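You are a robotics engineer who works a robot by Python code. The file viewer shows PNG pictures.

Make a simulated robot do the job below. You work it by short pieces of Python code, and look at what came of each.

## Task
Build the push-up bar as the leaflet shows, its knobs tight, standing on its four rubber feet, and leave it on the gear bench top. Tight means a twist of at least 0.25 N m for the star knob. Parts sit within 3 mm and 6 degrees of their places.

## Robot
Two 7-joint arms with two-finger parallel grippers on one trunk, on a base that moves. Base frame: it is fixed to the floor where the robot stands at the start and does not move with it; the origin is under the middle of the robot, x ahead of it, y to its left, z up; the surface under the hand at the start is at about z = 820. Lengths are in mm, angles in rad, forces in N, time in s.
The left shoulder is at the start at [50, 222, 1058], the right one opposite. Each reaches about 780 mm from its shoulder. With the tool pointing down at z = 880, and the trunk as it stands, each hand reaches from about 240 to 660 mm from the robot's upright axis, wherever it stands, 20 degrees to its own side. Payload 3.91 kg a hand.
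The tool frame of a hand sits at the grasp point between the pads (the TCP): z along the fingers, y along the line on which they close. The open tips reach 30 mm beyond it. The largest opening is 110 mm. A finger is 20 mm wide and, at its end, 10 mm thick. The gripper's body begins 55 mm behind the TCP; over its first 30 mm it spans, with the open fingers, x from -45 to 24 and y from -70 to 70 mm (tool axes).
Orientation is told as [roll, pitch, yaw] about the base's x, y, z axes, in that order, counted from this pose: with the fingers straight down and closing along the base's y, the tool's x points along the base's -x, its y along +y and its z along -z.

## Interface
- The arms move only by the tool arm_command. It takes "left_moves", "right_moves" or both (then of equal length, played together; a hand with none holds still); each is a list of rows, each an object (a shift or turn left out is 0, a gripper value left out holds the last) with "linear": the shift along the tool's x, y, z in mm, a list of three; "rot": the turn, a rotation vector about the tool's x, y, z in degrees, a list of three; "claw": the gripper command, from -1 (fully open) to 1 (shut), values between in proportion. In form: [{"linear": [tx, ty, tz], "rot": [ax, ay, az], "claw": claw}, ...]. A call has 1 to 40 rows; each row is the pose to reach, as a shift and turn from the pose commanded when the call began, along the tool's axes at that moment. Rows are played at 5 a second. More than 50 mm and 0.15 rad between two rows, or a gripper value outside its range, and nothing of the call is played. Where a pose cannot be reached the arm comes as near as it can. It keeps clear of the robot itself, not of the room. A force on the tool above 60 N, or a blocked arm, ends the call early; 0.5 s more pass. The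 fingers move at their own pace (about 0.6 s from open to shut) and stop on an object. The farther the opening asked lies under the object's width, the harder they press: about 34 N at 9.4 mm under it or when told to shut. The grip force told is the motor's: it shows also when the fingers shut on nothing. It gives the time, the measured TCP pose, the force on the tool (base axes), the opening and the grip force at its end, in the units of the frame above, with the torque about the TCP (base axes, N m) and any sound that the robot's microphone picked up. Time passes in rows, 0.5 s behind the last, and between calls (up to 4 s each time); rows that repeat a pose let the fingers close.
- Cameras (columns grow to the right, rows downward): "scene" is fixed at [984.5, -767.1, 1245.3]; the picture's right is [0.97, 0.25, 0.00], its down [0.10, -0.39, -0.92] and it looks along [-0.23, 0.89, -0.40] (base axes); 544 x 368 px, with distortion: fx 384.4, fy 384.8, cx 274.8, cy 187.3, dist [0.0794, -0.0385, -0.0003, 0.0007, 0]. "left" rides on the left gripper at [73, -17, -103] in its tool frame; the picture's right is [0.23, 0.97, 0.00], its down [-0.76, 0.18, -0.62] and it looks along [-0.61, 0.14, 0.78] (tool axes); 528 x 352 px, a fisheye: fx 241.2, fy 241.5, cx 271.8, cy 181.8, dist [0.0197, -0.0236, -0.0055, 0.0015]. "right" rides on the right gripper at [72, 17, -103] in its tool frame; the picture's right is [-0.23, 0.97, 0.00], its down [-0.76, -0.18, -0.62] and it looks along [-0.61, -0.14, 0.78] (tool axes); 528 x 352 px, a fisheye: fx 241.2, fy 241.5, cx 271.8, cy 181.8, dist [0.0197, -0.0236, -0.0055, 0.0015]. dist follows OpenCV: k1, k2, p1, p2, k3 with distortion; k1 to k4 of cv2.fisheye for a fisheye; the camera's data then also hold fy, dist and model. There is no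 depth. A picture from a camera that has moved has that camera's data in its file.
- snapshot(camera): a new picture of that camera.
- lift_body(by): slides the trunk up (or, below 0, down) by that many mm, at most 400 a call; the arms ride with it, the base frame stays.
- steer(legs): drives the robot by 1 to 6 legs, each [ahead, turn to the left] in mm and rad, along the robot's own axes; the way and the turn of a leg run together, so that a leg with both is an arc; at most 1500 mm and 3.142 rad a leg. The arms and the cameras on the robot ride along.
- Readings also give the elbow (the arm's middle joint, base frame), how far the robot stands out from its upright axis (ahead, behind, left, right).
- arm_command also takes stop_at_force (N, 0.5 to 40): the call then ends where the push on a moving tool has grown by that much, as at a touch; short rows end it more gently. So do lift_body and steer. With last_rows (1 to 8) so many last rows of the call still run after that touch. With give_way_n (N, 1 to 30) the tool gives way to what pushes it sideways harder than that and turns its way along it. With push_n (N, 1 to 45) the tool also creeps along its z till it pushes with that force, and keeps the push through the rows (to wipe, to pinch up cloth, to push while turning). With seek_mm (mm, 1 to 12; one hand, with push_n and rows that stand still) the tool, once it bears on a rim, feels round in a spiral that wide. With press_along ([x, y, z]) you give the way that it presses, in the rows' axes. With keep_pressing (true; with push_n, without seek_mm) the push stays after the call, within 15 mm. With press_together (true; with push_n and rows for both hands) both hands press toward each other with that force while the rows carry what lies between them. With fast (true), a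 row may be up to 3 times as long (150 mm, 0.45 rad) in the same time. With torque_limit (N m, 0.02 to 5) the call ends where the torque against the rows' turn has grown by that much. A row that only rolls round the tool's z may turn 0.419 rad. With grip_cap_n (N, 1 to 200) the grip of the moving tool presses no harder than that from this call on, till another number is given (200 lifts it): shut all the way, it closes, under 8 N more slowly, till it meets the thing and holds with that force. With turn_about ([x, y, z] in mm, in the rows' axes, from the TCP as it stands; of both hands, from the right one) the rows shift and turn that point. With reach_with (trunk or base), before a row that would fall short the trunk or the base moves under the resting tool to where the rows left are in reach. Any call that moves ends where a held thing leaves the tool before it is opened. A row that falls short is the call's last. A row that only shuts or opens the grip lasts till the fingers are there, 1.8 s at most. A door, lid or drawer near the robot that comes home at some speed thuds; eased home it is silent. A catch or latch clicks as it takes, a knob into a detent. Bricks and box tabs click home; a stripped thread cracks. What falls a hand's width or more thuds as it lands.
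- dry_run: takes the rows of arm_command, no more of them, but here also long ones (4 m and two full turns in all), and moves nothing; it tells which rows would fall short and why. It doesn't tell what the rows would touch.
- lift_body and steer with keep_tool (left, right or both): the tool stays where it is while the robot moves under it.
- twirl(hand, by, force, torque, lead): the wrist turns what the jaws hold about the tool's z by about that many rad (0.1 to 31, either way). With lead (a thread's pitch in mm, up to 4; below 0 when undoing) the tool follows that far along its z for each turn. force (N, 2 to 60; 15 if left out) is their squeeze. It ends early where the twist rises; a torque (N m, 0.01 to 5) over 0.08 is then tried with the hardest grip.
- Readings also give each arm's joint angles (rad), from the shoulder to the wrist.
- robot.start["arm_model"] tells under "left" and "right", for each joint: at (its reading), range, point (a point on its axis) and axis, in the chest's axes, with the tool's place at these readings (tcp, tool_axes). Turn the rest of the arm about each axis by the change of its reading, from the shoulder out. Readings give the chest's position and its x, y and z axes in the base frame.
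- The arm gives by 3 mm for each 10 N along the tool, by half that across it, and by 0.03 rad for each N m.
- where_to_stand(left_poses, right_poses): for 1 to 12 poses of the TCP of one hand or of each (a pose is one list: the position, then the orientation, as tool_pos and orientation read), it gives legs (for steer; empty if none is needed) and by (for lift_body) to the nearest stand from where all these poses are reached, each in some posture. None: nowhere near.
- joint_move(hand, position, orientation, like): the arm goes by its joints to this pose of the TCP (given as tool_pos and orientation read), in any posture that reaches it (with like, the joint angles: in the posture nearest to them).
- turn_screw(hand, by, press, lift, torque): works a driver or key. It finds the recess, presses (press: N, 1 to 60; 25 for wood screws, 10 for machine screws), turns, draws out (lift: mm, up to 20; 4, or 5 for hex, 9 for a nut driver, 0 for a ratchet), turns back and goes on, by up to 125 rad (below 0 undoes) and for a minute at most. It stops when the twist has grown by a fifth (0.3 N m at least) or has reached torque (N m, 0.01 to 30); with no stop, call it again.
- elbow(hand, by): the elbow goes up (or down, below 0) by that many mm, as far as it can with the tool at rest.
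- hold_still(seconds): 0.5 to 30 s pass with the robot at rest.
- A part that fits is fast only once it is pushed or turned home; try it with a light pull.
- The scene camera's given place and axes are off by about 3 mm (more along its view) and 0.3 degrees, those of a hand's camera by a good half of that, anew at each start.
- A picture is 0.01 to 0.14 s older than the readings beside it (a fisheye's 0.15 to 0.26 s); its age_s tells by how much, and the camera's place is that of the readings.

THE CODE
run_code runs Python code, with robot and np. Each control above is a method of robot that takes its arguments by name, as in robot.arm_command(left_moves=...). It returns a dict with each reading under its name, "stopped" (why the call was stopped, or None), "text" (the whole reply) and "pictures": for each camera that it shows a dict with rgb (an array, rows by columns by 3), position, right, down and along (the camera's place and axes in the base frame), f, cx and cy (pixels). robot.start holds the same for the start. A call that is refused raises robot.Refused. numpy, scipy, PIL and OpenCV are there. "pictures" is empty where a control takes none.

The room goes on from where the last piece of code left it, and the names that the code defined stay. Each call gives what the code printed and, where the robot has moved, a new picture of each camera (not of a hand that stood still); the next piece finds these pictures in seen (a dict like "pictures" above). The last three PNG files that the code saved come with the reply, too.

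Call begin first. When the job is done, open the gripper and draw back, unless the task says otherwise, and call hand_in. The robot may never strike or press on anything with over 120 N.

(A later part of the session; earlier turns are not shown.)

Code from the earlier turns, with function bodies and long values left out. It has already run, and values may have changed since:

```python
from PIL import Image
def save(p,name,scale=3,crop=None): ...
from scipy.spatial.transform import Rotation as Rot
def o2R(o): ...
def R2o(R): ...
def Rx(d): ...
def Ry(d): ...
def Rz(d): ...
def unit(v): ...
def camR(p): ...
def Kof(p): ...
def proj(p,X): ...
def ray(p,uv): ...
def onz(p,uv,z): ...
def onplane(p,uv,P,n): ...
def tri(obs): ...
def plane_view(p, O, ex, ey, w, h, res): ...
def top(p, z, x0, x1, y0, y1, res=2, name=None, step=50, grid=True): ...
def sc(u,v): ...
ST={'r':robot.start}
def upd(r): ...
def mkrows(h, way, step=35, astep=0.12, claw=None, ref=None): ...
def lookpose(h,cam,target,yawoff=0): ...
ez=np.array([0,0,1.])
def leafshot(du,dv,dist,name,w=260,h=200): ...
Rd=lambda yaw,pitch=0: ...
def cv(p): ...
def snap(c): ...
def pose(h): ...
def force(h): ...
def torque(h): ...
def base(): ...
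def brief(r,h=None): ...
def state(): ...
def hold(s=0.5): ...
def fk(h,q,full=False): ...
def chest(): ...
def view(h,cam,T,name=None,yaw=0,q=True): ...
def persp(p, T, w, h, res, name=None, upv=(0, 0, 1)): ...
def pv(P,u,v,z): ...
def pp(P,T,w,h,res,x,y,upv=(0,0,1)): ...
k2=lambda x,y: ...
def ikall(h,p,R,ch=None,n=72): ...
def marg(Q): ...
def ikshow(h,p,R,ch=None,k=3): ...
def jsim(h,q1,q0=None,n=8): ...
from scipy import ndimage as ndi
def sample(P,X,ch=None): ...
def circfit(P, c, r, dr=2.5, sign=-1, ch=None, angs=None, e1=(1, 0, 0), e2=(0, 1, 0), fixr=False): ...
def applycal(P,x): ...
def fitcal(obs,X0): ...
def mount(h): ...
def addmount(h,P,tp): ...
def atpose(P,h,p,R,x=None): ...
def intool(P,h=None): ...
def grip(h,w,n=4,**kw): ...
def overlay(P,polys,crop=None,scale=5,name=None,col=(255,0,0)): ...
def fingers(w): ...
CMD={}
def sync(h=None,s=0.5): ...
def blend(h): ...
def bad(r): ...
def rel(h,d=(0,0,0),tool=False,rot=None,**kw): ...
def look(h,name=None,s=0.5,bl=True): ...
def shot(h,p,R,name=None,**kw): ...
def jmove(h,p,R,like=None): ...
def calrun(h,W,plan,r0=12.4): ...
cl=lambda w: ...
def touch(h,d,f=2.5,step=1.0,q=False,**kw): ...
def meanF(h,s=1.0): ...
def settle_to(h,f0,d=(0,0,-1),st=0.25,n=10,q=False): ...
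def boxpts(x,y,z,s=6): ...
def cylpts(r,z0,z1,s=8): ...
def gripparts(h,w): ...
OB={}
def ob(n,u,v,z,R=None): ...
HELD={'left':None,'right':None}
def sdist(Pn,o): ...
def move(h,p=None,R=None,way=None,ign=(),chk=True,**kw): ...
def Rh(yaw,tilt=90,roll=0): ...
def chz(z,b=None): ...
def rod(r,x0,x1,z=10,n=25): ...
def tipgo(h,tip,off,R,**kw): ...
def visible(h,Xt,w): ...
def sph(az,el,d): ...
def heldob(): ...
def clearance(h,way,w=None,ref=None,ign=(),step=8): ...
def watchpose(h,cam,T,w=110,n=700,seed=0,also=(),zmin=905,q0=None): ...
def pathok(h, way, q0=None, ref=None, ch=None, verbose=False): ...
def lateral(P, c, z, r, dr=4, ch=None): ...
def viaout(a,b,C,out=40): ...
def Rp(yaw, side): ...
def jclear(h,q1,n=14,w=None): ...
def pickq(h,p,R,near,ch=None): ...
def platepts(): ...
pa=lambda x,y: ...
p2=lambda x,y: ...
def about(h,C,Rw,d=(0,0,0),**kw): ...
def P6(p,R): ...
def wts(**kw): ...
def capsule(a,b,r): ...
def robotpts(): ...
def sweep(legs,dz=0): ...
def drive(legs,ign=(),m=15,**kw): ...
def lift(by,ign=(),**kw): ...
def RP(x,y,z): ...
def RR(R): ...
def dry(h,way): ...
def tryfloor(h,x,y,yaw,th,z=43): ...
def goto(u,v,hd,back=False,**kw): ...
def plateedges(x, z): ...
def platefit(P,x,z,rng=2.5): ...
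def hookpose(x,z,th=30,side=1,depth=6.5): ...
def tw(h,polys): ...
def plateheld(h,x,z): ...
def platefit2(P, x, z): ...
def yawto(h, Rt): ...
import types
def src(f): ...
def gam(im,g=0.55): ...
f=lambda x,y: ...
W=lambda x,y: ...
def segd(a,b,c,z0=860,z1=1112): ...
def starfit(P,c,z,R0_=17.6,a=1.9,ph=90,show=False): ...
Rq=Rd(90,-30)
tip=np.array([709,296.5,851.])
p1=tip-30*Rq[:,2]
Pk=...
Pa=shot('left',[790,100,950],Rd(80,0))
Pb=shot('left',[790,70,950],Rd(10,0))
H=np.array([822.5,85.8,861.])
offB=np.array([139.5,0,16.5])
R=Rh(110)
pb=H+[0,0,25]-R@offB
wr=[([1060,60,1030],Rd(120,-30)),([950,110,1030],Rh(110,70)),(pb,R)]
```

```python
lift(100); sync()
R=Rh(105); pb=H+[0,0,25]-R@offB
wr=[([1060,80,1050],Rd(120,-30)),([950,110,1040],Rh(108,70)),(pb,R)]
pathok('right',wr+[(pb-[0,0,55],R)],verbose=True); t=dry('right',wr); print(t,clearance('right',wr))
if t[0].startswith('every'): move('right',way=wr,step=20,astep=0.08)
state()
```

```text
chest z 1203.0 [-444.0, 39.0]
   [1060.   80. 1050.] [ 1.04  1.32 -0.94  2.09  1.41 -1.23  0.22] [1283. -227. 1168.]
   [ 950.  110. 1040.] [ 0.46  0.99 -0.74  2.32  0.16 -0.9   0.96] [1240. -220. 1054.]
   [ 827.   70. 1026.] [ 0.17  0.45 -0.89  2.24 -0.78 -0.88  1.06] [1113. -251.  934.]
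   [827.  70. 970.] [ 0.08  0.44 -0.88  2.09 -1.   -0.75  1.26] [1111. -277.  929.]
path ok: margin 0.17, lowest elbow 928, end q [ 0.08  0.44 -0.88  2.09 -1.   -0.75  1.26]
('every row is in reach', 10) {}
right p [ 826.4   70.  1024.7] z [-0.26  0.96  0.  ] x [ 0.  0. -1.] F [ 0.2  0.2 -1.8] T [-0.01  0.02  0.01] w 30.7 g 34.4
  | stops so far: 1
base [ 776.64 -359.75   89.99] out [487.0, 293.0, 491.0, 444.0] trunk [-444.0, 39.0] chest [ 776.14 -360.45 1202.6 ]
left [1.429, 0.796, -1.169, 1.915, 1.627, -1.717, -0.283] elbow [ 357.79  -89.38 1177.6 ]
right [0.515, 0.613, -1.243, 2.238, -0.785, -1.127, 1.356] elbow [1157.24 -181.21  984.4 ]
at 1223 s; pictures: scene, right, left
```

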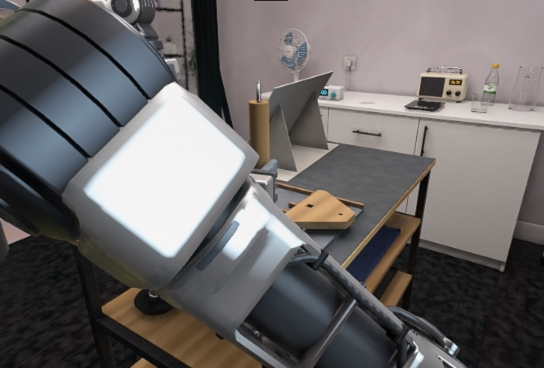

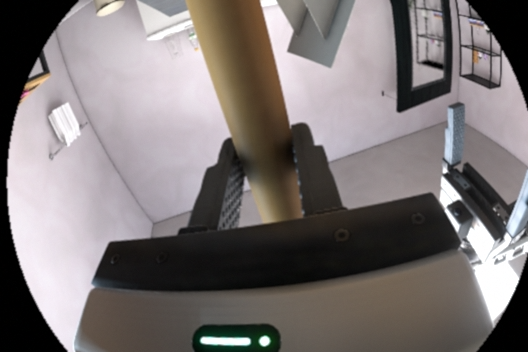

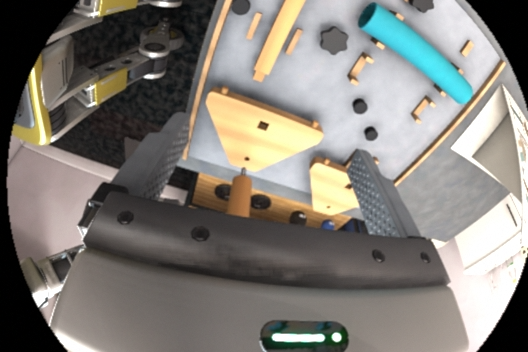

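```python
T=H+[0,0,15]
wa=watchpose('left',T+sph(205,28,175),T,w=105,also=[H+[0,0,70]])
wb=watchpose('left',T+sph(150,35,175),T,w=105,also=[H+[0,0,70]],q0=np.array(ST['r']['left_joint angles']))
print(clearance('left',[wa]),clearance('left',[wb],ref=wa))
```

```text
watch left [718. 136. 918.] z [ 0.45  0.5  -0.74] x [-0.05 -0.81 -0.58] q [ 0.68  0.56 -0.92  1.83  0.71 -1.07  0.77] cost 1.74
watch left [812. 197. 933.] z [ 0.55  0.15 -0.82] x [-0.82 -0.1  -0.56] q [ 1.13  0.22 -1.19  1.13  1.37 -1.09 -0.67] cost 1.28
{} {'finger:held_right': 11.5}
at 1223 s; pictures: none, as the robot has not moved
```

```python
move('left',way=[(wa[0]+[-30,0,40],wa[1]),wa],q=True); Pa=look('left')
move('left',way=[([735,195,945],Rot.from_matrix([wa[1],wb[1]]).mean().as_matrix()),wb],q=True); Pb=look('left')
blend('right')
ia=persp(Pa,H+[0,0,35],70,110,7); ib=persp(Pb,H+[0,0,35],70,110,7); Image.fromarray(np.hstack([ia,ib])).save('a.png')
for Q in (Pa,Pb):
    print(circfit(Q,H,4.5,dr=2,sign=1))
    for z,r in ((895,4),(930,16),(960,16),(990,16)): print('  ',z,lateral(Q,H,z,r,dr=3.5 if r==4 else 6))
```

```text
(array([824.97,  88.12, 861.  ]), np.float64(4.408736181140565), np.float64(0.04246400667871697))
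   895 (array([ 0.42, -0.91,  0.  ]), np.float64(-1.28), np.float64(5.43))
   930 (array([ 0.42, -0.91,  0.  ]), np.float64(-0.2), np.float64(15.65))
   960 (array([ 0.42, -0.91,  0.  ]), np.float64(-0.35), np.float64(15.6))
   990 (array([ 0.42, -0.91,  0.  ]), np.float64(-0.53), np.float64(15.53))
(array([822.62,  87.04, 861.  ]), np.float64(4.502299036529529), np.float64(0.050098297574638906))
   895 (array([-0.51, -0.86,  0.  ]), np.float64(1.03), np.float64(3.38))
   930 (array([-0.51, -0.86,  0.  ]), np.float64(0.5), np.float64(15.95))
   960 (array([-0.51, -0.86,  0.  ]), np.float64(-0.48), np.float64(16.88))
   990 (array([-0.51, -0.86,  0.  ]), np.float64(3.03), np.float64(18.28))
at 1230 s; pictures: scene, right, left, a.png
```

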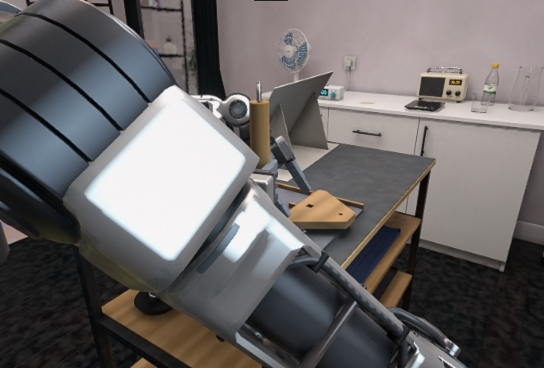

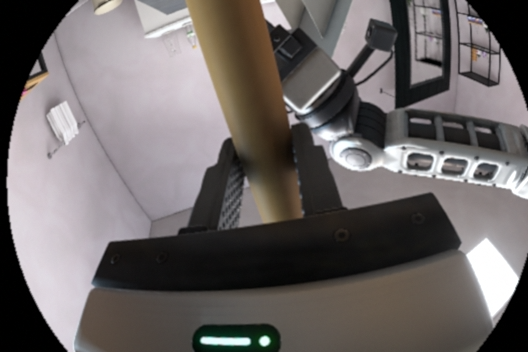

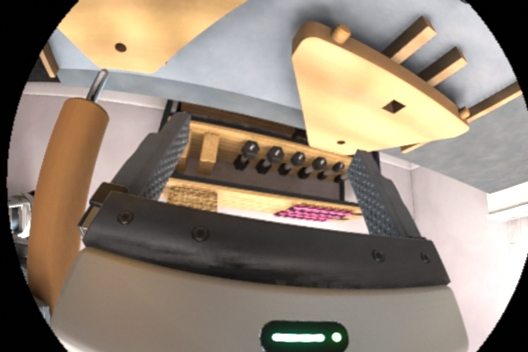

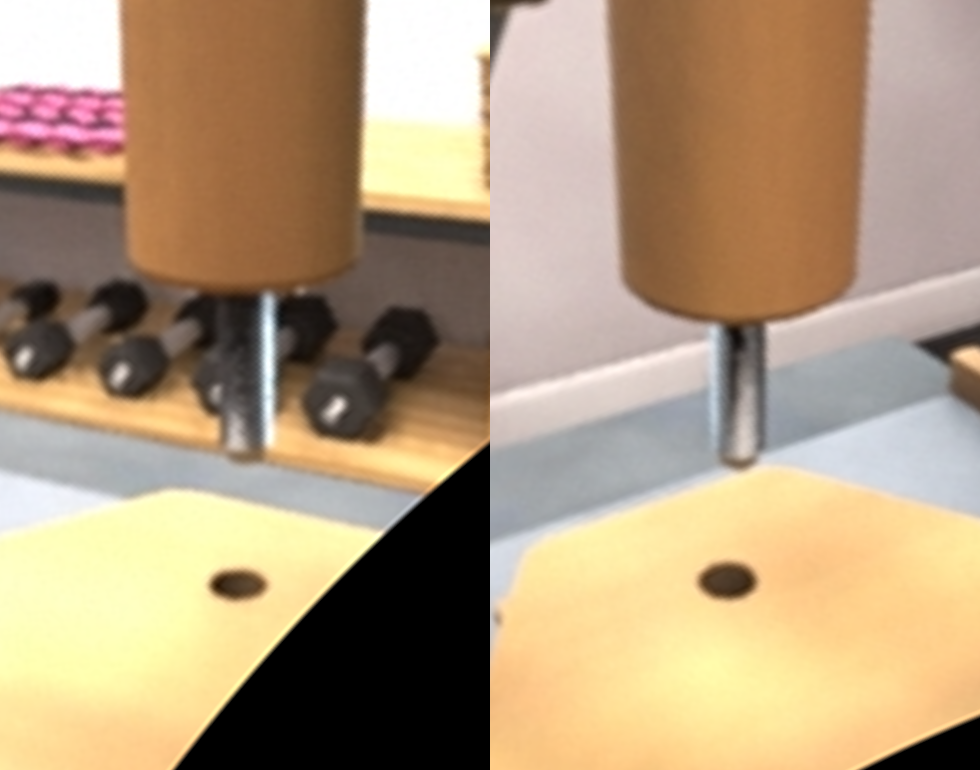

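```python
rel('right',(0.7,1.4,-19),step=6,q=True)
Pb=look('left'); ib=persp(Pb,H+[0,0,10],50,60,10)
move('left',way=[([735,195,945],Rot.from_matrix([wa[1],wb[1]]).mean().as_matrix()),wa],q=True); Pa=look('left'); ia=persp(Pa,H+[0,0,10],50,60,10)
Image.fromarray(np.hstack([ia,ib])).save('a.png')
for Q in (Pa,Pb):
    c=circfit(Q,H+[1,1.5,0],4.5,dr=2,sign=1,angs=np.arange(90,270,6))[0]; e,o,r=lateral(Q,H,905,16,dr=4); print('hole',((c-H)@e).round(2),'bar',o,r,'stud',lateral(Q,H,873,4,dr=2.5)[1:])
```

```text
hole -1.47 bar -2.03 16.03 stud (np.float64(-1.8), np.float64(3.55))
hole -1.34 bar -1.88 15.93 stud (np.float64(-1.45), np.float64(3.6))
at 1234 s; pictures: scene, right, left, a.png
```

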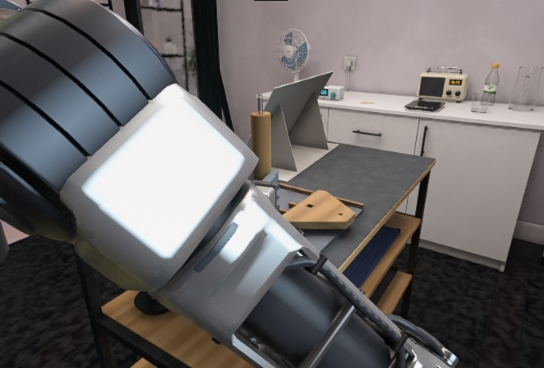

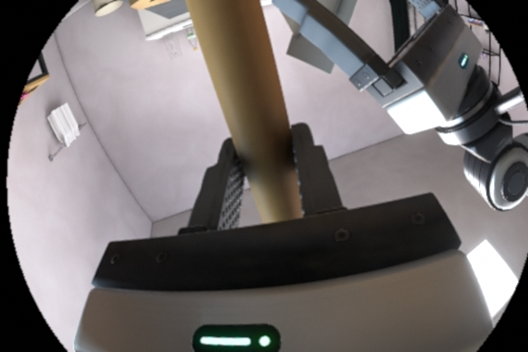

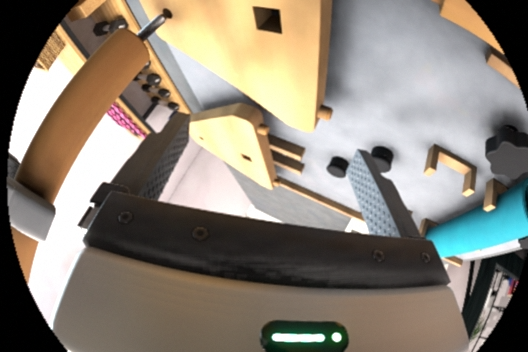

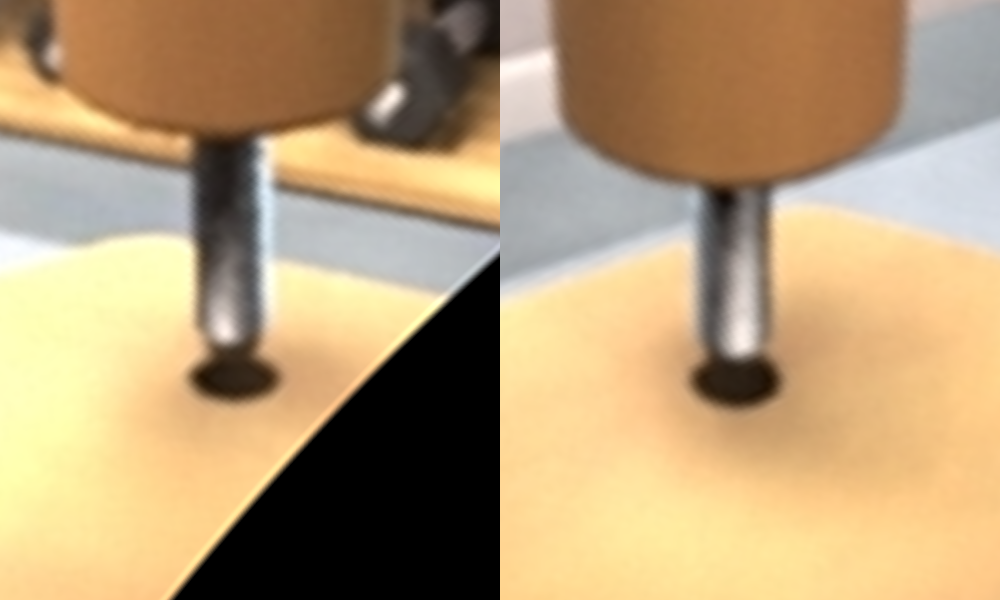

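```python
rel('right',(0,-0.3,0),q=True)
touch('right',(0,0,-39),f=3,step=1.0)
Pa=look('left'); persp(Pa,H+[0,0,10],80,60,9,name='a.png')
```

```text
touch: STOP stopped in row 36 (right hand): the force on the tool changed by as much as was asked; the cmd [827.5  71.1 973.2]
right p [826.7  71.2 973.2] z [-0.26  0.97  0.  ] x [ 0.  0. -1.] F [ 0.2  0.5 -0.1] T [ 0.05 -0.02 -0.02] w 30.7 g 34.0
  | stops so far: 1
at 1244 s; pictures: scene, right, a.png
```

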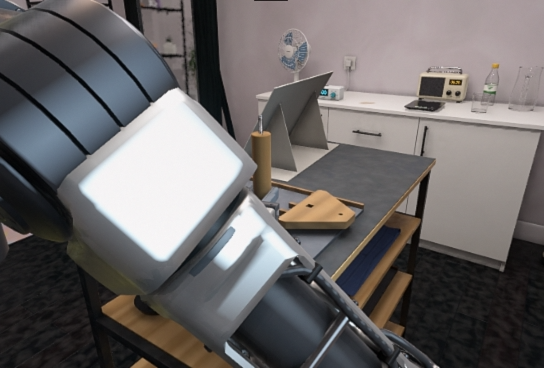

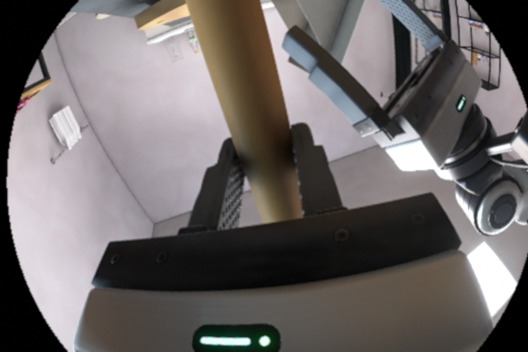

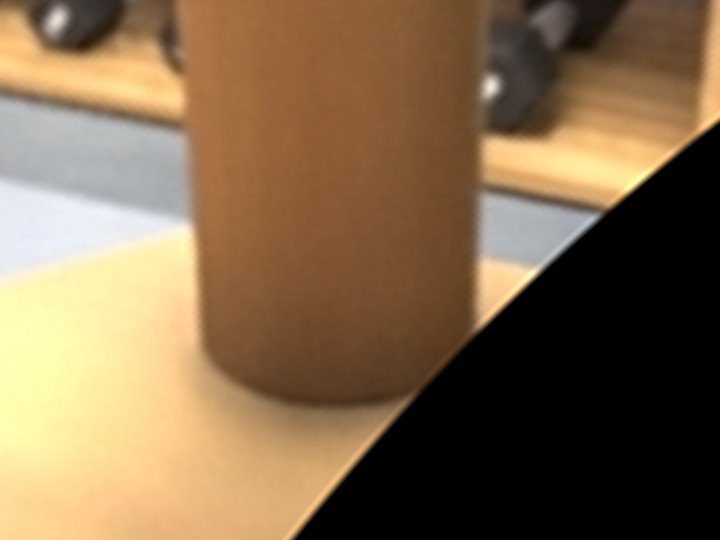

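```python
settle_to('right',3,n=8,st=0.35)
rel('right',(0,0,0.8),q=True,chk=False)
grip('right',60,n=5); HELD['right']=None
rel('right',(0,0,-70),tool=True,step=15,chk=False)
ob('barV',(H[0]-16,H[0]+17),(H[1]-16,H[1]+17),(861,1082)); ob('stud',(H[0]-4.5,H[0]+5),(H[1]-4.5,H[1]+5),(1081,1112))
state()
```

```text
[827.5  71.1 973.2] [ 1.   0.8 -0.5]
Traceback (most recent call last):
  File "code179", line 1, in <module>
    settle_to('right',3,n=8,st=0.35)
    ~~~~~~~~~^^^^^^^^^^^^^^^^^^^^^^^
  File "code31", line 8, in settle_to
    rel(h,d*st,q=True)
    ~~~^^^^^^^^^^^^^^^
  File "code21", line 25, in rel
    return move(h,p+(R@d if tool else d),R if rot is None else rot@R,**kw)
  File "code35", line 62, in move
    if c and min(c.values())<1: raise RuntimeError(f'clearance {c}')
                                ^^^^^^^^^^^^^^^^^^^^^^^^^^^^^^^^^^^^
RuntimeError: clearance {'held:plateR': -5.3, 'held:mat': 3.8, 'cam:plateR': 6.3}
at 1244 s; pictures: scene, right
```

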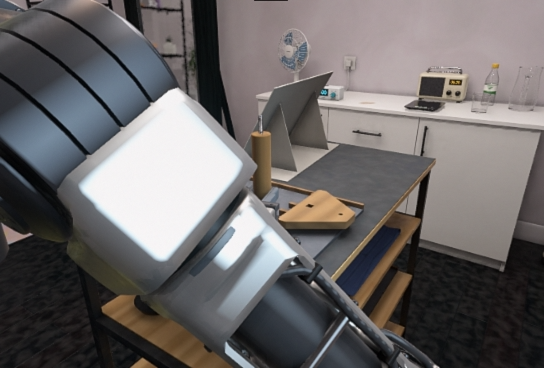

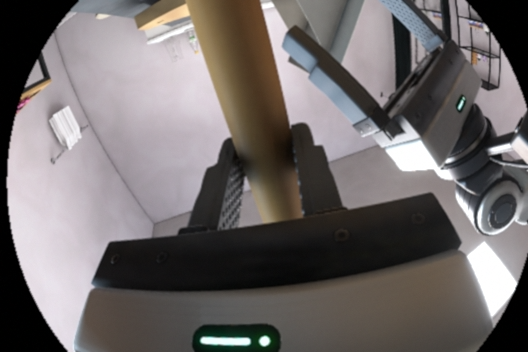

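```python
def settle_to(h,f0,d=(0,0,-1),st=0.25,n=10,q=False):
    d=unit(d)
    for i in range(n):
        f=meanF(h,0.8); fn=-f@d
        if not q: print('  ',CMD[h][0].round(1),f.round(1),torque(h).round(2))
        if fn>=f0: return True
        rel(h,d*st,q=True,chk=False)
    return False
settle_to('right',3,n=8,st=0.35)
rel('right',(0,0,0.7),q=True,chk=False)
grip('right',60,n=5); HELD['right']=None
rel('right',(0,0,-70),tool=True,step=15,chk=False)
ob('barV',(H[0]-16,H[0]+17),(H[1]-16,H[1]+17),(861,1082)); ob('stud',(H[0]-4.5,H[0]+5),(H[1]-4.5,H[1]+5),(1081,1112))
state()
```

```text
[827.5  71.1 973.2] [0.2 0.3 0. ] [ 0.05 -0.    0.01]
   [827.5  71.1 972.8] [ 0.4  0.4 -0.2] [ 0.07 -0.01 -0.01]
   [827.5  71.1 972.5] [ 0.1 -0.6 -0.6] [-0.01  0.02  0.01]
   [827.5  71.1 972.2] [ 0.6  0.5 -0.8] [ 0.06 -0.01  0.01]
   [827.5  71.1 971.8] [0.4 0.7 3.5] [0.06 0.02 0.01]
right p [826.8  71.1 973.3] z [-0.26  0.96  0.  ] x [ 0.  0. -1.] F [ 0.2 -0.5 -0.6] T [0.   0.   0.01] w 59.5 g 0.1
  | stops so far: 1
right p [844.9   4.6 971.8] z [-0.26  0.96  0.  ] x [ 0.  0. -1.] F [ 0.2 -0.2 -0.8] T [-0.01  0.01 -0.03] w 59.5 g 0.0
  | stops so far: 1
base [ 776.64 -359.75   89.99] out [536.0, 293.0, 457.0, 467.0] trunk [-444.0, 38.0] chest [ 775.41 -360.18 1201.9 ]
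left [0.899, 0.658, -1.216, 1.845, 0.763, -0.932, 0.963] elbow [ 389.08 -113.3  1055.9 ]
right [0.288, 0.714, -1.33, 2.269, -1.11, -1.127, 1.515] elbow [1179.97 -240.44  975.  ]
at 1253 s; pictures: scene, right
```

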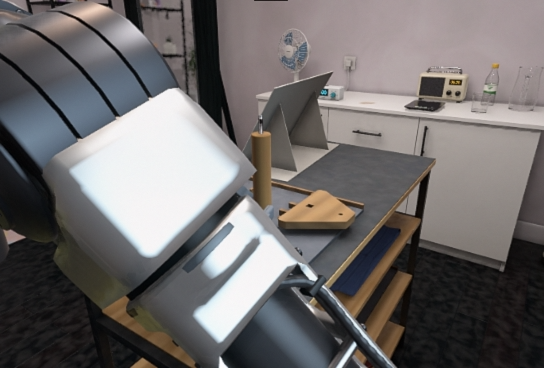

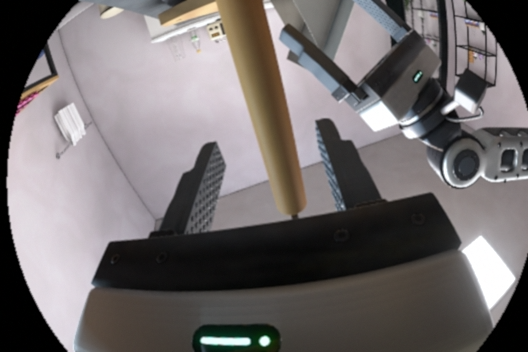

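```python
wr=[([930,0,1020],Rh(115,80)),([1060,70,1080],Rh(130,50))]
print(dry('right',wr)); move('right',way=wr,claw=-1,q=True)
wl=[([680,140,980],Rd(60,-20)),([535,225,985],Rd(90,0))]
print(dry('left',wl)); move('left',way=wl,claw=cl(58),q=True)
lift(-65); sync()
P=shot('left',[530,246,915],Rd(90)); top(P,854,470,600,110,390,res=4,name='t.png',step=20); state()
```

```text
('right hand would fall short: row 2, 3, 4, 5 (row 2: joint 4 at its end (1 is at the shoulder); short by 25.0 mm and 0.07 rad; another posture of the arm reaches the last pose; with reach_with the robot looks for a place from which the rows are in reach)', 5)
right p [ 908.1    1.5 1007.9] z [-0.38  0.92 -0.12] x [ 0.05 -0.11 -0.99] F [-0.1  0.5 -0.3] T [-0.    0.01 -0.01] w 110.0 g 0.0
  | right hand out of reach, approached as far as the arm can: row 3 (row 3: joint 4 at its end (1 is at the shoulder); short by 26.0 mm and 0.07 rad)
  | stops so far: 1
('every row is in reach', 7)
chest z 1136.2 [-379.0, 103.0]
base [ 776.67 -359.85   89.99] out [651.0, 293.0, 390.0, 542.0] trunk [-379.0, 103.0] chest [ 775.71 -358.91 1136.1 ]
left [1.403, 0.414, -1.267, 0.78, 1.295, -1.623, 0.337] elbow [ 452.96  -32.82 1095.6 ]
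right [0.375, 1.107, -1.25, 2.508, -0.806, -0.946, 1.555] elbow [1256.14 -248.8   997.7 ]
at 1260 s; pictures: scene, right, left, t.png
```

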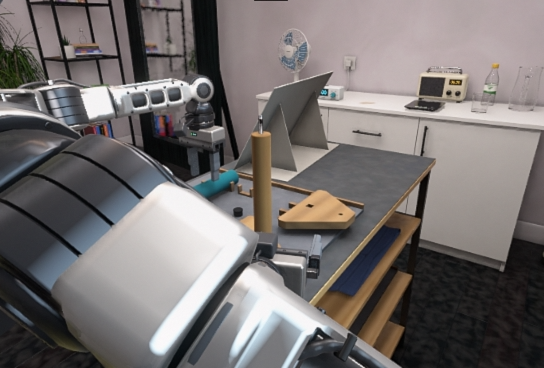

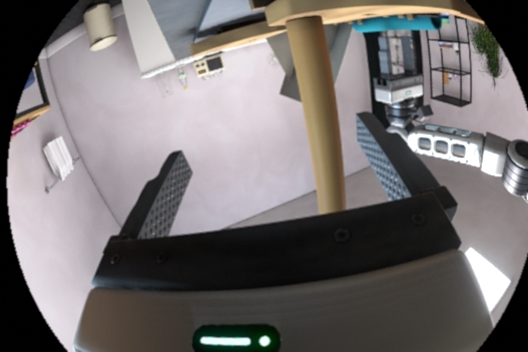

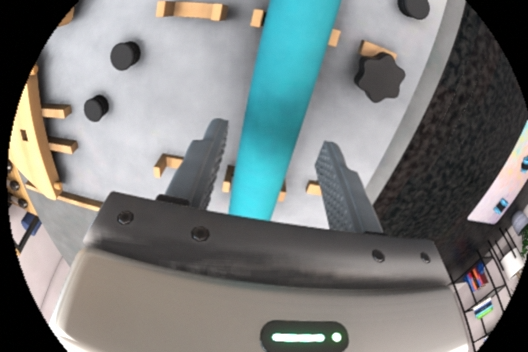

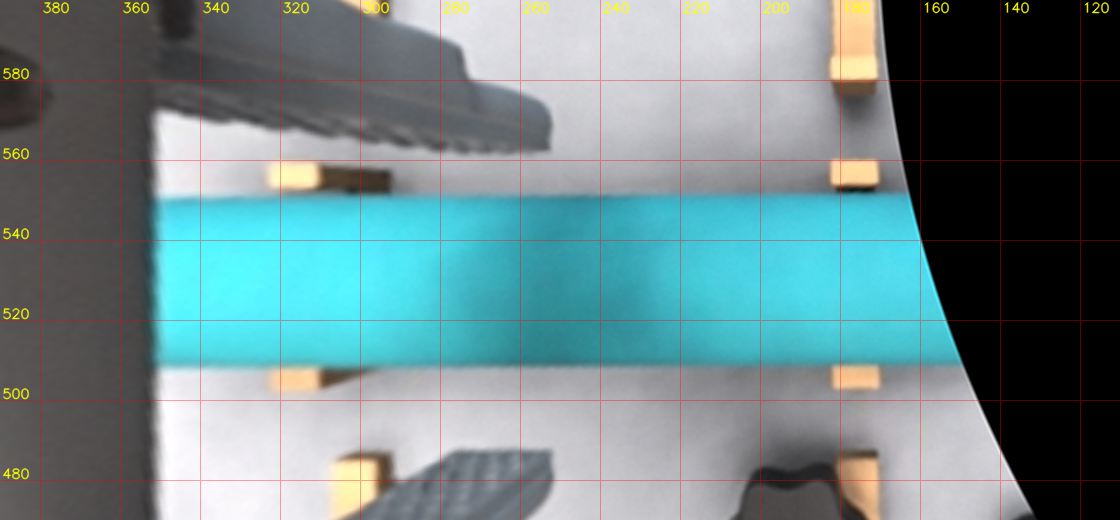

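```python
def go(h,p=None,R=None,way=None,**kw):
    way=way or [(p,R)]
    t=dry(h,way)[0]
    if not t.startswith('every'): raise RuntimeError(t)
    r=move(h,way=way,**kw)
    if r.get('stopped') or 'out of reach' in r['text']: raise RuntimeError('stopped')
    return r
print(force('right'))
go('right',way=[([960,50,985],Rh(118,72)),([1060,110,1020],Rh(130,50))],q=True)
if not touch('left',np.array([530,246,864.5])-CMD['left'][0],f=3,step=2.5):
    grip('left',20,n=8,grip_cap_n=22)
    rel('left',(0,0,45),step=8,chk=False)
    OB.pop('sleeveH'); HELD['left']=rod(21.3,-109,109,z=10.5)
```

```text
[-0.29  0.22  0.3 ]
Traceback (most recent call last):
  File "code182", line 9, in <module>
    go('right',way=[([960,50,985],Rh(118,72)),([1060,110,1020],Rh(130,50))],q=True)
    ~~^^^^^^^^^^^^^^^^^^^^^^^^^^^^^^^^^^^^^^^^^^^^^^^^^^^^^^^^^^^^^^^^^^^^^^^^^^^^^
  File "code182", line 4, in go
    if not t.startswith('every'): raise RuntimeError(t)
                                  ^^^^^^^^^^^^^^^^^^^^^
RuntimeError: right hand would fall short: row 1, 2, 3 (row 1: joint 4 at its end (1 is at the shoulder); short by 37.0 mm and 0.087 rad; another posture of the arm reaches the last pose; with reach_with the robot looks for a place from which the rows are in reach)
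at 1260 s; pictures: scene
```

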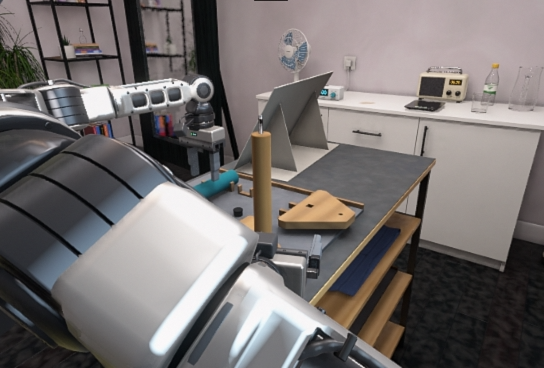

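```python
go('right',way=[([965,45,945],None),([1030,110,970],Rh(120,65)),([1070,120,1020],Rh(130,45))],q=True)
if not touch('left',np.array([530,246,864.5])-CMD['left'][0],f=3,step=2.5):
    grip('left',20,n=8,grip_cap_n=22)
    rel('left',(0,0,45),step=8,chk=False)
    OB.pop('sleeveH'); HELD['left']=rod(21.3,-109,109,z=10.5)
state()
```

```text
touch: no contact cmd [530.  246.  864.5]
left p [530.1 244.  864.3] z [ 0.  0. -1.] x [-0. -1. -0.] F [ 0.1 -0.7  0. ] T [ 0.01 -0.02  0.01] w 58.4 g 0.0
  | stops so far: 1
left p [530.  243.9 864.2] z [ 0.  0. -1.] x [-0. -1. -0.] F [ 0.1 -0.3  1.6] T [ 0.    0.02 -0.02] w 41.0 g 19.8
  | stops so far: 1
left p [530.1 244.2 909.7] z [ 0.  0. -1.] x [-0. -1. -0.] F [0.3 0.7 0. ] T [-0.03 -0.02 -0.03] w 41.0 g 20.0
  | stops so far: 1
Traceback (most recent call last):
  File "code183", line 5, in <module>
    OB.pop('sleeveH'); HELD['left']=rod(21.3,-109,109,z=10.5)
                                    ~~~^^^^^^^^^^^^^^^^^^^^^^
  File "code48", line 8, in rod
    def rod(r,x0,x1,z=10,n=25): return np.array([[x,r*np.cos(t),z+r*np.sin(t)] for x in np.linspace(x0,x1,n) for t in a])
                                                                                                                      ^
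TypeError: 'numpy.float64' object is not iterable
at 1272 s; pictures: scene, right, left
```

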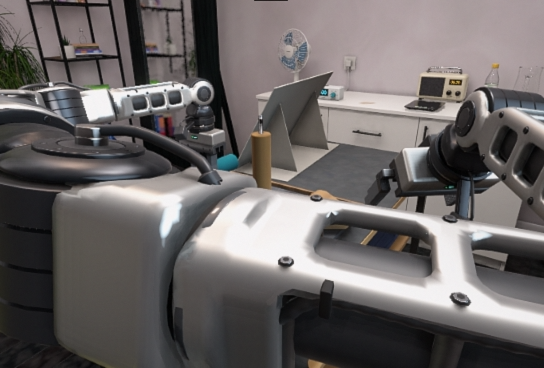

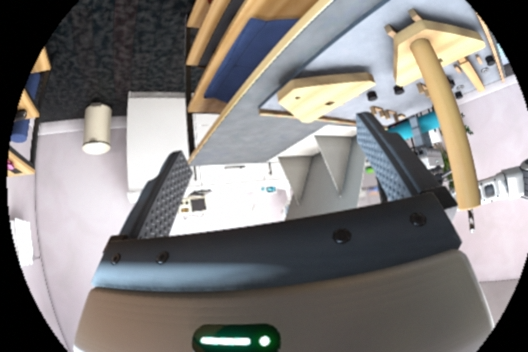

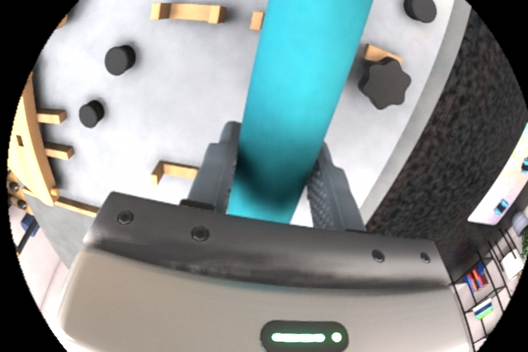

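```python
def rod(r,x0,x1,z=10,n=25): return np.array([[x,r*np.cos(t),z+r*np.sin(t)] for x in np.linspace(x0,x1,n) for t in np.linspace(0,2*np.pi,14,endpoint=False)])
HELD['left']=rod(21.3,-109,109,z=10.5)
import dis
def gl(fn):
    out=set()
    def walk(co):
        for i in dis.get_instructions(co):
            if i.opname=='LOAD_GLOBAL': out.add(i.argval)
        for c_ in co.co_consts:
            if isinstance(c_,types.CodeType): walk(c_)
    walk(fn.__code__); return out
use={}
for k,v in list(globals().items()):
    if isinstance(v,types.FunctionType) and v.__globals__ is globals():
        for g in gl(v):
            if g in globals() and not callable(globals()[g]) and not isinstance(globals()[g],types.ModuleType): use.setdefault(g,[]).append(k)
print({k:v[:4] for k,v in use.items()})
offS=np.array([106,0,10.5]); Rs=Rh(55); ps=np.array([H[0],H[1],1128])-Rs@offS
wl=[([560,200,1010],Rd(80,-20)),([660,130,1130],Rh(62,60)),([720,90,1240],Rs),(ps+[0,0,6],Rs)]
pathok('left',wl+[(ps-[0,0,265],Rs)],verbose=True); print(dry('left',wl+[(ps-[0,0,265],Rs)]),clearance('left',wl))
```

```text
{'R0': ['o2R', 'R2o', 'lookpose', 'Rd'], 'ST': ['upd', 'pose', 'force', 'torque'], 'Rb': ['pose', 'cv', 'force', 'torque'], 'CMD': ['dry', 'sync', 'blend', 'rel'], 'robot': ['dry', 'snap', 'hold', 'jmove'], 'CAM': ['lookpose', 'view'], 'nL': ['leafshot'], 'LO': ['leafshot'], 'up': ['leafshot'], 'ey': ['leafshot'], 'AM': ['fk'], 'V': ['k2', 'look'], 'LIM': ['ikall', 'marg'], 'MS': ['addmount'], 'MOUNT': ['atpose', 'watchpose'], 'CAL': ['atpose'], 'NS': ['sync', 'blend'], 'OB': ['ob', 'heldob', '_clear', 'sweep'], 'PT': ['visible'], 'HELD': ['heldob', '_clear', 'robotpts'], 'A': ['pa'], 'T': ['pa'], 'ez': ['lateral', 'Rp', 'hookpose'], 'A2': ['p2'], 'T2': ['p2'], 'FL': ['sweep'], 'P1': ['W']}
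   [ 560.  200. 1010.] [ 1.4   0.72 -1.15  1.54  1.23 -1.57  0.57] [ 370.  -77. 1108.]
   [ 660.  130. 1130.] [ 1.36  0.88 -1.    2.18  0.97 -1.2   0.78] [ 336. -109. 1109.]
   [ 720.   90. 1240.] [ 1.41  0.81 -0.98  2.32  0.55 -1.    1.06] [ 351.  -92. 1118.]
   [ 816.   77. 1240.] [ 1.46  0.42 -1.08  2.23  0.35 -1.25  1.13] [ 449.  -31. 1121.]
   [816.  77. 969.] [ 0.7   0.51 -1.33  2.1  -0.62 -0.83  1.36] [ 426. -133.  938.]
path ok: margin 0.19, lowest elbow 938, end q [ 0.7   0.51 -1.33  2.1  -0.62 -0.83  1.36]
('every row is in reach', 16) {}
at 1272 s; pictures: scene
```

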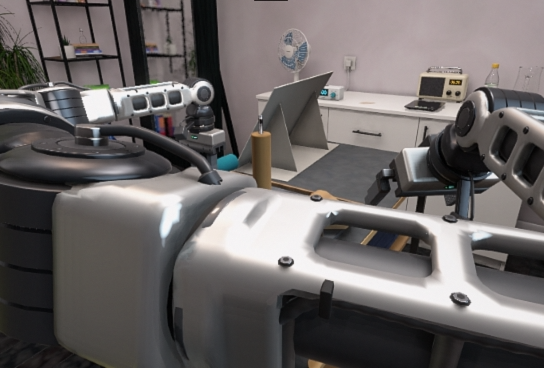

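```python
go('left',way=wl,step=25,astep=0.09)
Tt=np.array([H[0],H[1],1105.])
wa=watchpose('right',Tt+sph(-50,-12,185),Tt,w=110,also=[Tt+[0,0,60],Tt-[0,0,60]])
wb=watchpose('right',Tt+sph(20,-12,185),Tt,w=110,also=[Tt+[0,0,60],Tt-[0,0,60]])
print(clearance('right',[wa]),clearance('right',[wb],ref=wa)); print(dry('right',[wa,wb]))
```

```text
left p [ 814.3   77.3 1240.9] z [ 0.57  0.82 -0.01] x [-0.   -0.01 -1.  ] F [-0.9 -0.3 -0.3] T [ 0.02 -0.02 -0.01] w 41.0 g 19.3
  | stops so far: 1
watch right [ 874.   48. 1110.] z [-0.89  0.45  0.02] x [-0.31 -0.6  -0.73] q [ 0.82  1.2  -0.88  2.28  2.2  -0.18 -0.08] cost 2.04
watch right [ 881.  129. 1126.] z [-0.99 -0.07 -0.13] x [ 0.1   0.38 -0.92] q [ 1.    0.66 -0.61  1.49  2.27 -1.29 -1.4 ] cost 1.81
{} {}
('every row is in reach', 13)
at 1277 s; pictures: scene, left
```

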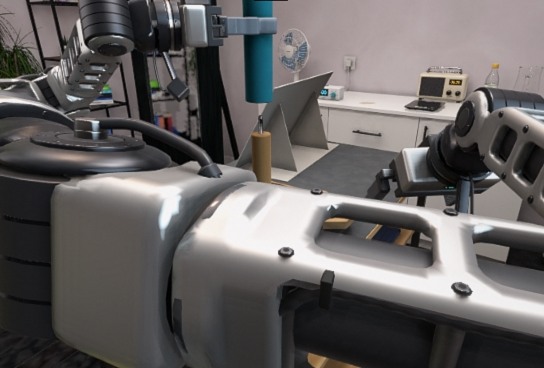

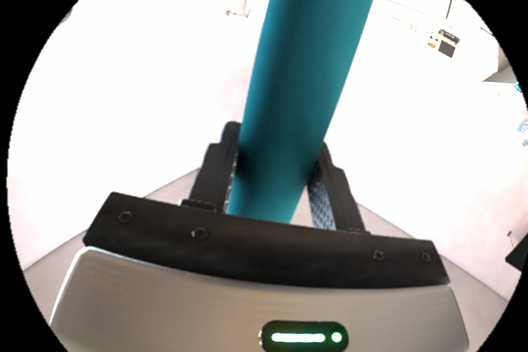

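```python
wa=(wa[0]+sph(-50,0,25),wa[1]); wb=(wb[0]+sph(20,0,25),wb[1])
def rep(Q):
    out=[lateral(Q,H,z,r,dr=5) for z,r in ((1000,16),(1035,16),(1068,16),(1150,21.2),(1175,21.2),(1200,21.2))]
    print(out[0][0].round(2),[(float(o[1]),float(o[2])) for o in out])
go('right',way=[(wb[0]+[60,0,0],wb[1]),wb],q=True); Pb=look('right'); ib=persp(Pb,Tt,110,200,4)
go('right',way=[viaout(wb,wa,Tt,30),wa],q=True); Pa=look('right'); ia=persp(Pa,Tt,110,200,4)
Image.fromarray(np.hstack([ia,ib])).save('a.png'); rep(Pa); rep(Pb)
```

```text
[0.77 0.64 0.  ] [(1.1, 15.6), (1.15, 16.35), (0.83, 16.03), (-0.1, 21.2), (-0.03, 21.18), (0.3, 21.2)]
[-0.34  0.94  0.  ] [(1.23, 16.73), (-1.73, 17.58), (-2.28, 18.03), (-0.2, 21.3), (-0.23, 21.53), (0.23, 21.28)]
at 1284 s; pictures: scene, right, a.png
```

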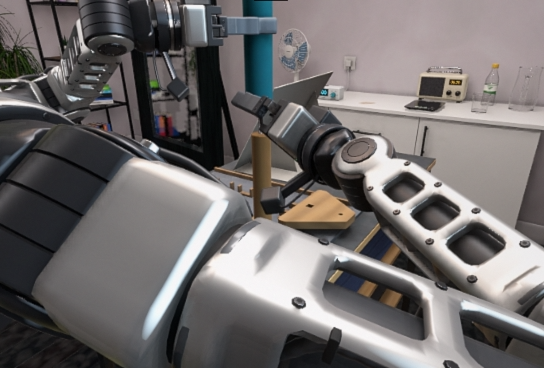

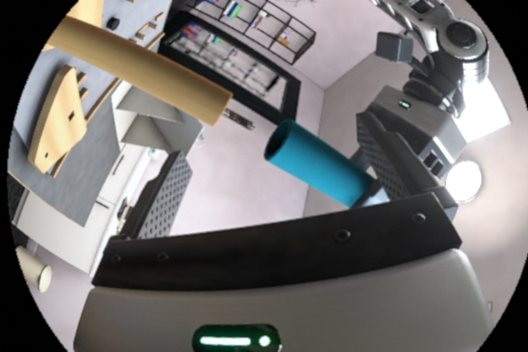

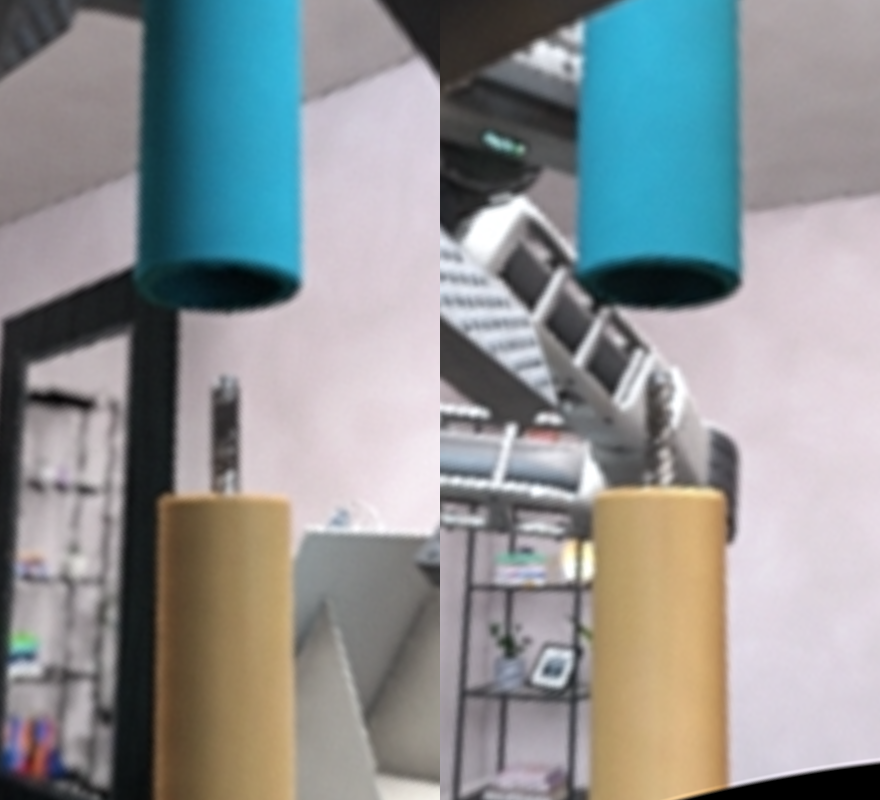

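```python
rel('left',(1.2,0.65,0),q=True,chk=False)
touch('left',(0,0,-48),f=2.5,step=3)
def lat2(Q,c,z,r,col,dr=5):
    # sideways place of a cylinder by colour: 'wood' or 'teal'
    X=np.array([c[0],c[1],z],float); d=X-Q['position']; e=unit([d[1],-d[0],0]); out=[]
    ch={'wood':(1,0,-1),'teal':(-1,0.3,0.7)}[col]
    for s in (-1,1):
        ts=np.arange(r-dr,r+dr,0.05)*s; zs=np.arange(-3,3.1,1)
        g=sample(Q,X+ts[:,None,None]*e+zs[None,:,None]*ez,ch).mean(1); gr=-np.gradient(ndi.gaussian_filter1d(g,6)); out.append(ts[gr.argmax()])
    return round(float(out[0]+out[1])/2,2),round(float(out[1]-out[0])/2,2)
T2_=Tt-[0,0,20]
Pa=look('right'); ia=persp(Pa,T2_,70,100,7)
go('right',way=[viaout(wa,wb,Tt,30),wb],q=True); Pb=look('right'); ib=persp(Pb,T2_,70,100,7)
Image.fromarray(np.hstack([ia,ib])).save('a.png')
for Q in (Pa,Pb): print([lat2(Q,H,z,16,'wood') for z in (1020,1045,1070)],[lat2(Q,H,z,21.2,'teal') for z in (1100,1125,1150)])
```

```text
touch: no contact cmd [ 817.7   77.8 1192. ]
left p [ 819.5   78.9 1193. ] z [ 0.57  0.82 -0.01] x [-0.   -0.01 -1.  ] F [-0.1 -0.4 -0.9] T [ 0.   -0.03  0.01] w 41.0 g 20.2
  | stops so far: 1
[(1.08, 16.38), (1.2, 16.4), (1.1, 16.2)] [(2.88, 21.73), (3.08, 21.78), (3.78, 21.38)]
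[(1.08, 15.98), (1.03, 15.98), (1.1, 16.15)] [(-0.18, 21.78), (0.25, 21.55), (0.13, 21.78)]
at 1293 s; pictures: scene, right, left, a.png
```

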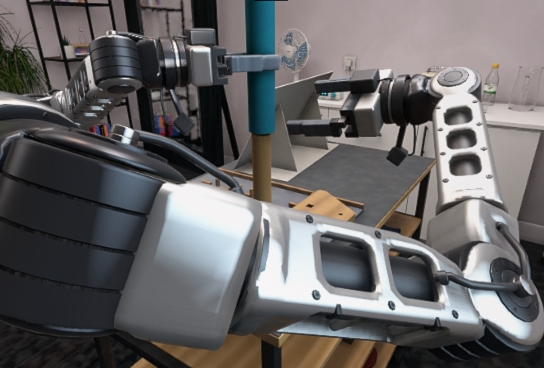

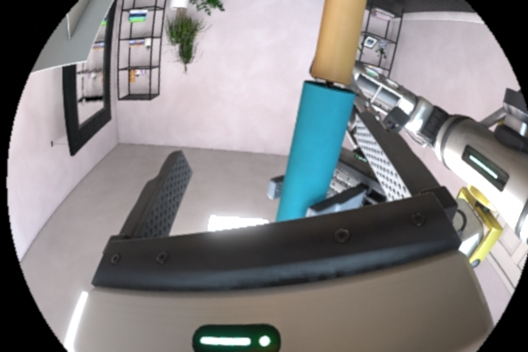

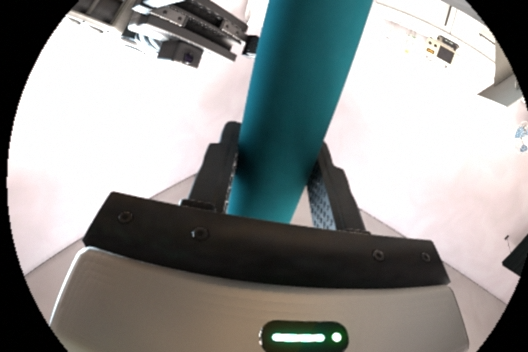

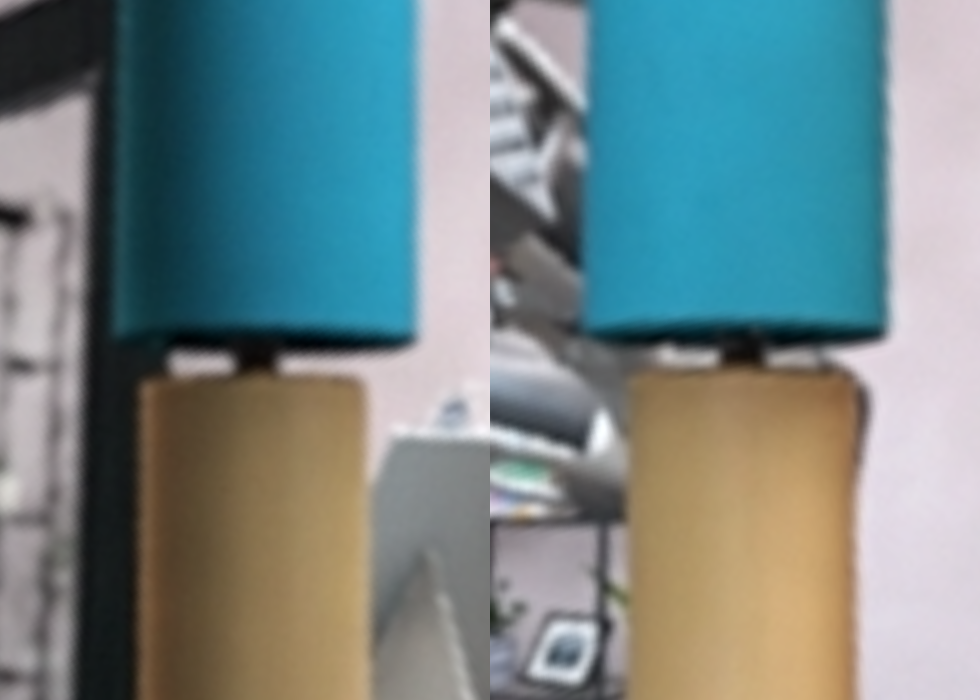

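```python
rel('left',(-2.3,0.3,-1.5),q=True,chk=False)
Pb=look('right'); ib=persp(Pb,T2_,70,100,7)
go('right',way=[viaout(wb,wa,Tt,30),wa],q=True); Pa=look('right'); ia=persp(Pa,T2_,70,100,7)
Image.fromarray(np.hstack([ia,ib])).save('a.png'); print(pose('left')[0])
for Q in (Pa,Pb): print([lat2(Q,H,z,16,'wood') for z in (1020,1045,1070)],[lat2(Q,H,z,21.2,'teal') for z in (1100,1125,1150)])
```

```text
[ 816.37   78.35 1191.2 ]
[(2.35, 16.25), (2.4, 16.3), (2.3, 16.3)] [(1.5, 21.6), (1.83, 21.58), (2.6, 21.0)]
[(1.18, 15.93), (1.0, 16.0), (1.13, 16.03)] [(1.0, 21.45), (1.35, 21.2), (1.23, 21.38)]
at 1297 s; pictures: scene, right, a.png
```

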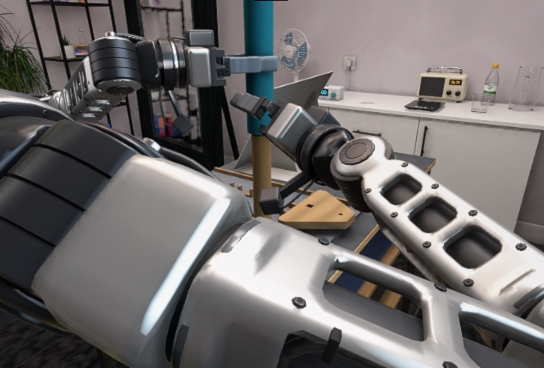

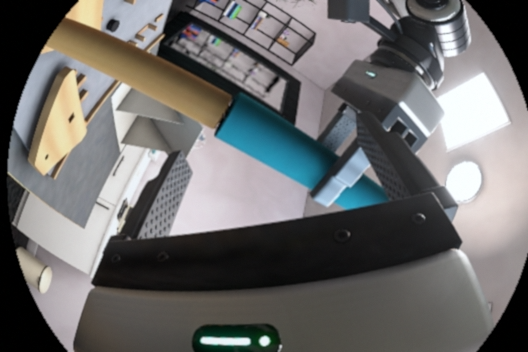

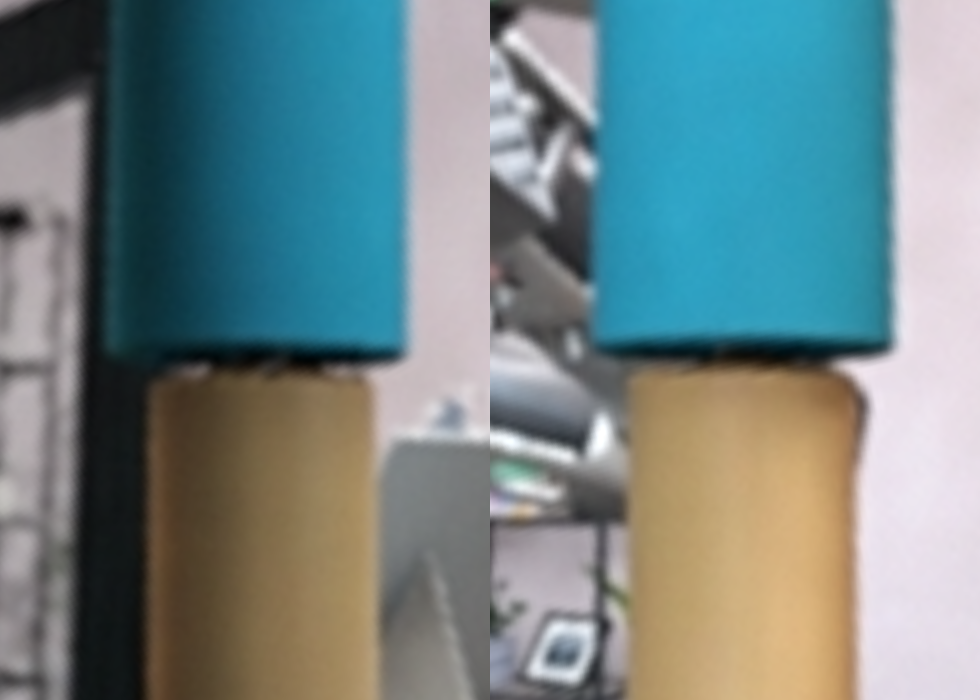

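```python
go('right',CMD['right'][0]+[50,-15,0],q=True)
about('left',[H[0],H[1],1085],Rot.from_rotvec(np.radians(0.6)*np.array([0.64,-0.77,0])).as_matrix(),d=(0.5,0.2,0),q=True,chk=False)
s=touch('left',(0,0,-25),f=3,step=1.0)
P=look('right'); persp(P,T2_,110,200,4,name='a.png')
```

```text
touch: no contact cmd [ 815.    77.6 1165.4]
left p [ 814.8   76.7 1166. ] z [0.57 0.82 0.01] x [ 0.01  0.   -1.  ] F [ 0.3  0.3 -0.4] T [ 0.03 -0.01 -0.03] w 41.0 g 20.0
  | stops so far: 1
at 1305 s; pictures: scene, right, left, a.png
```

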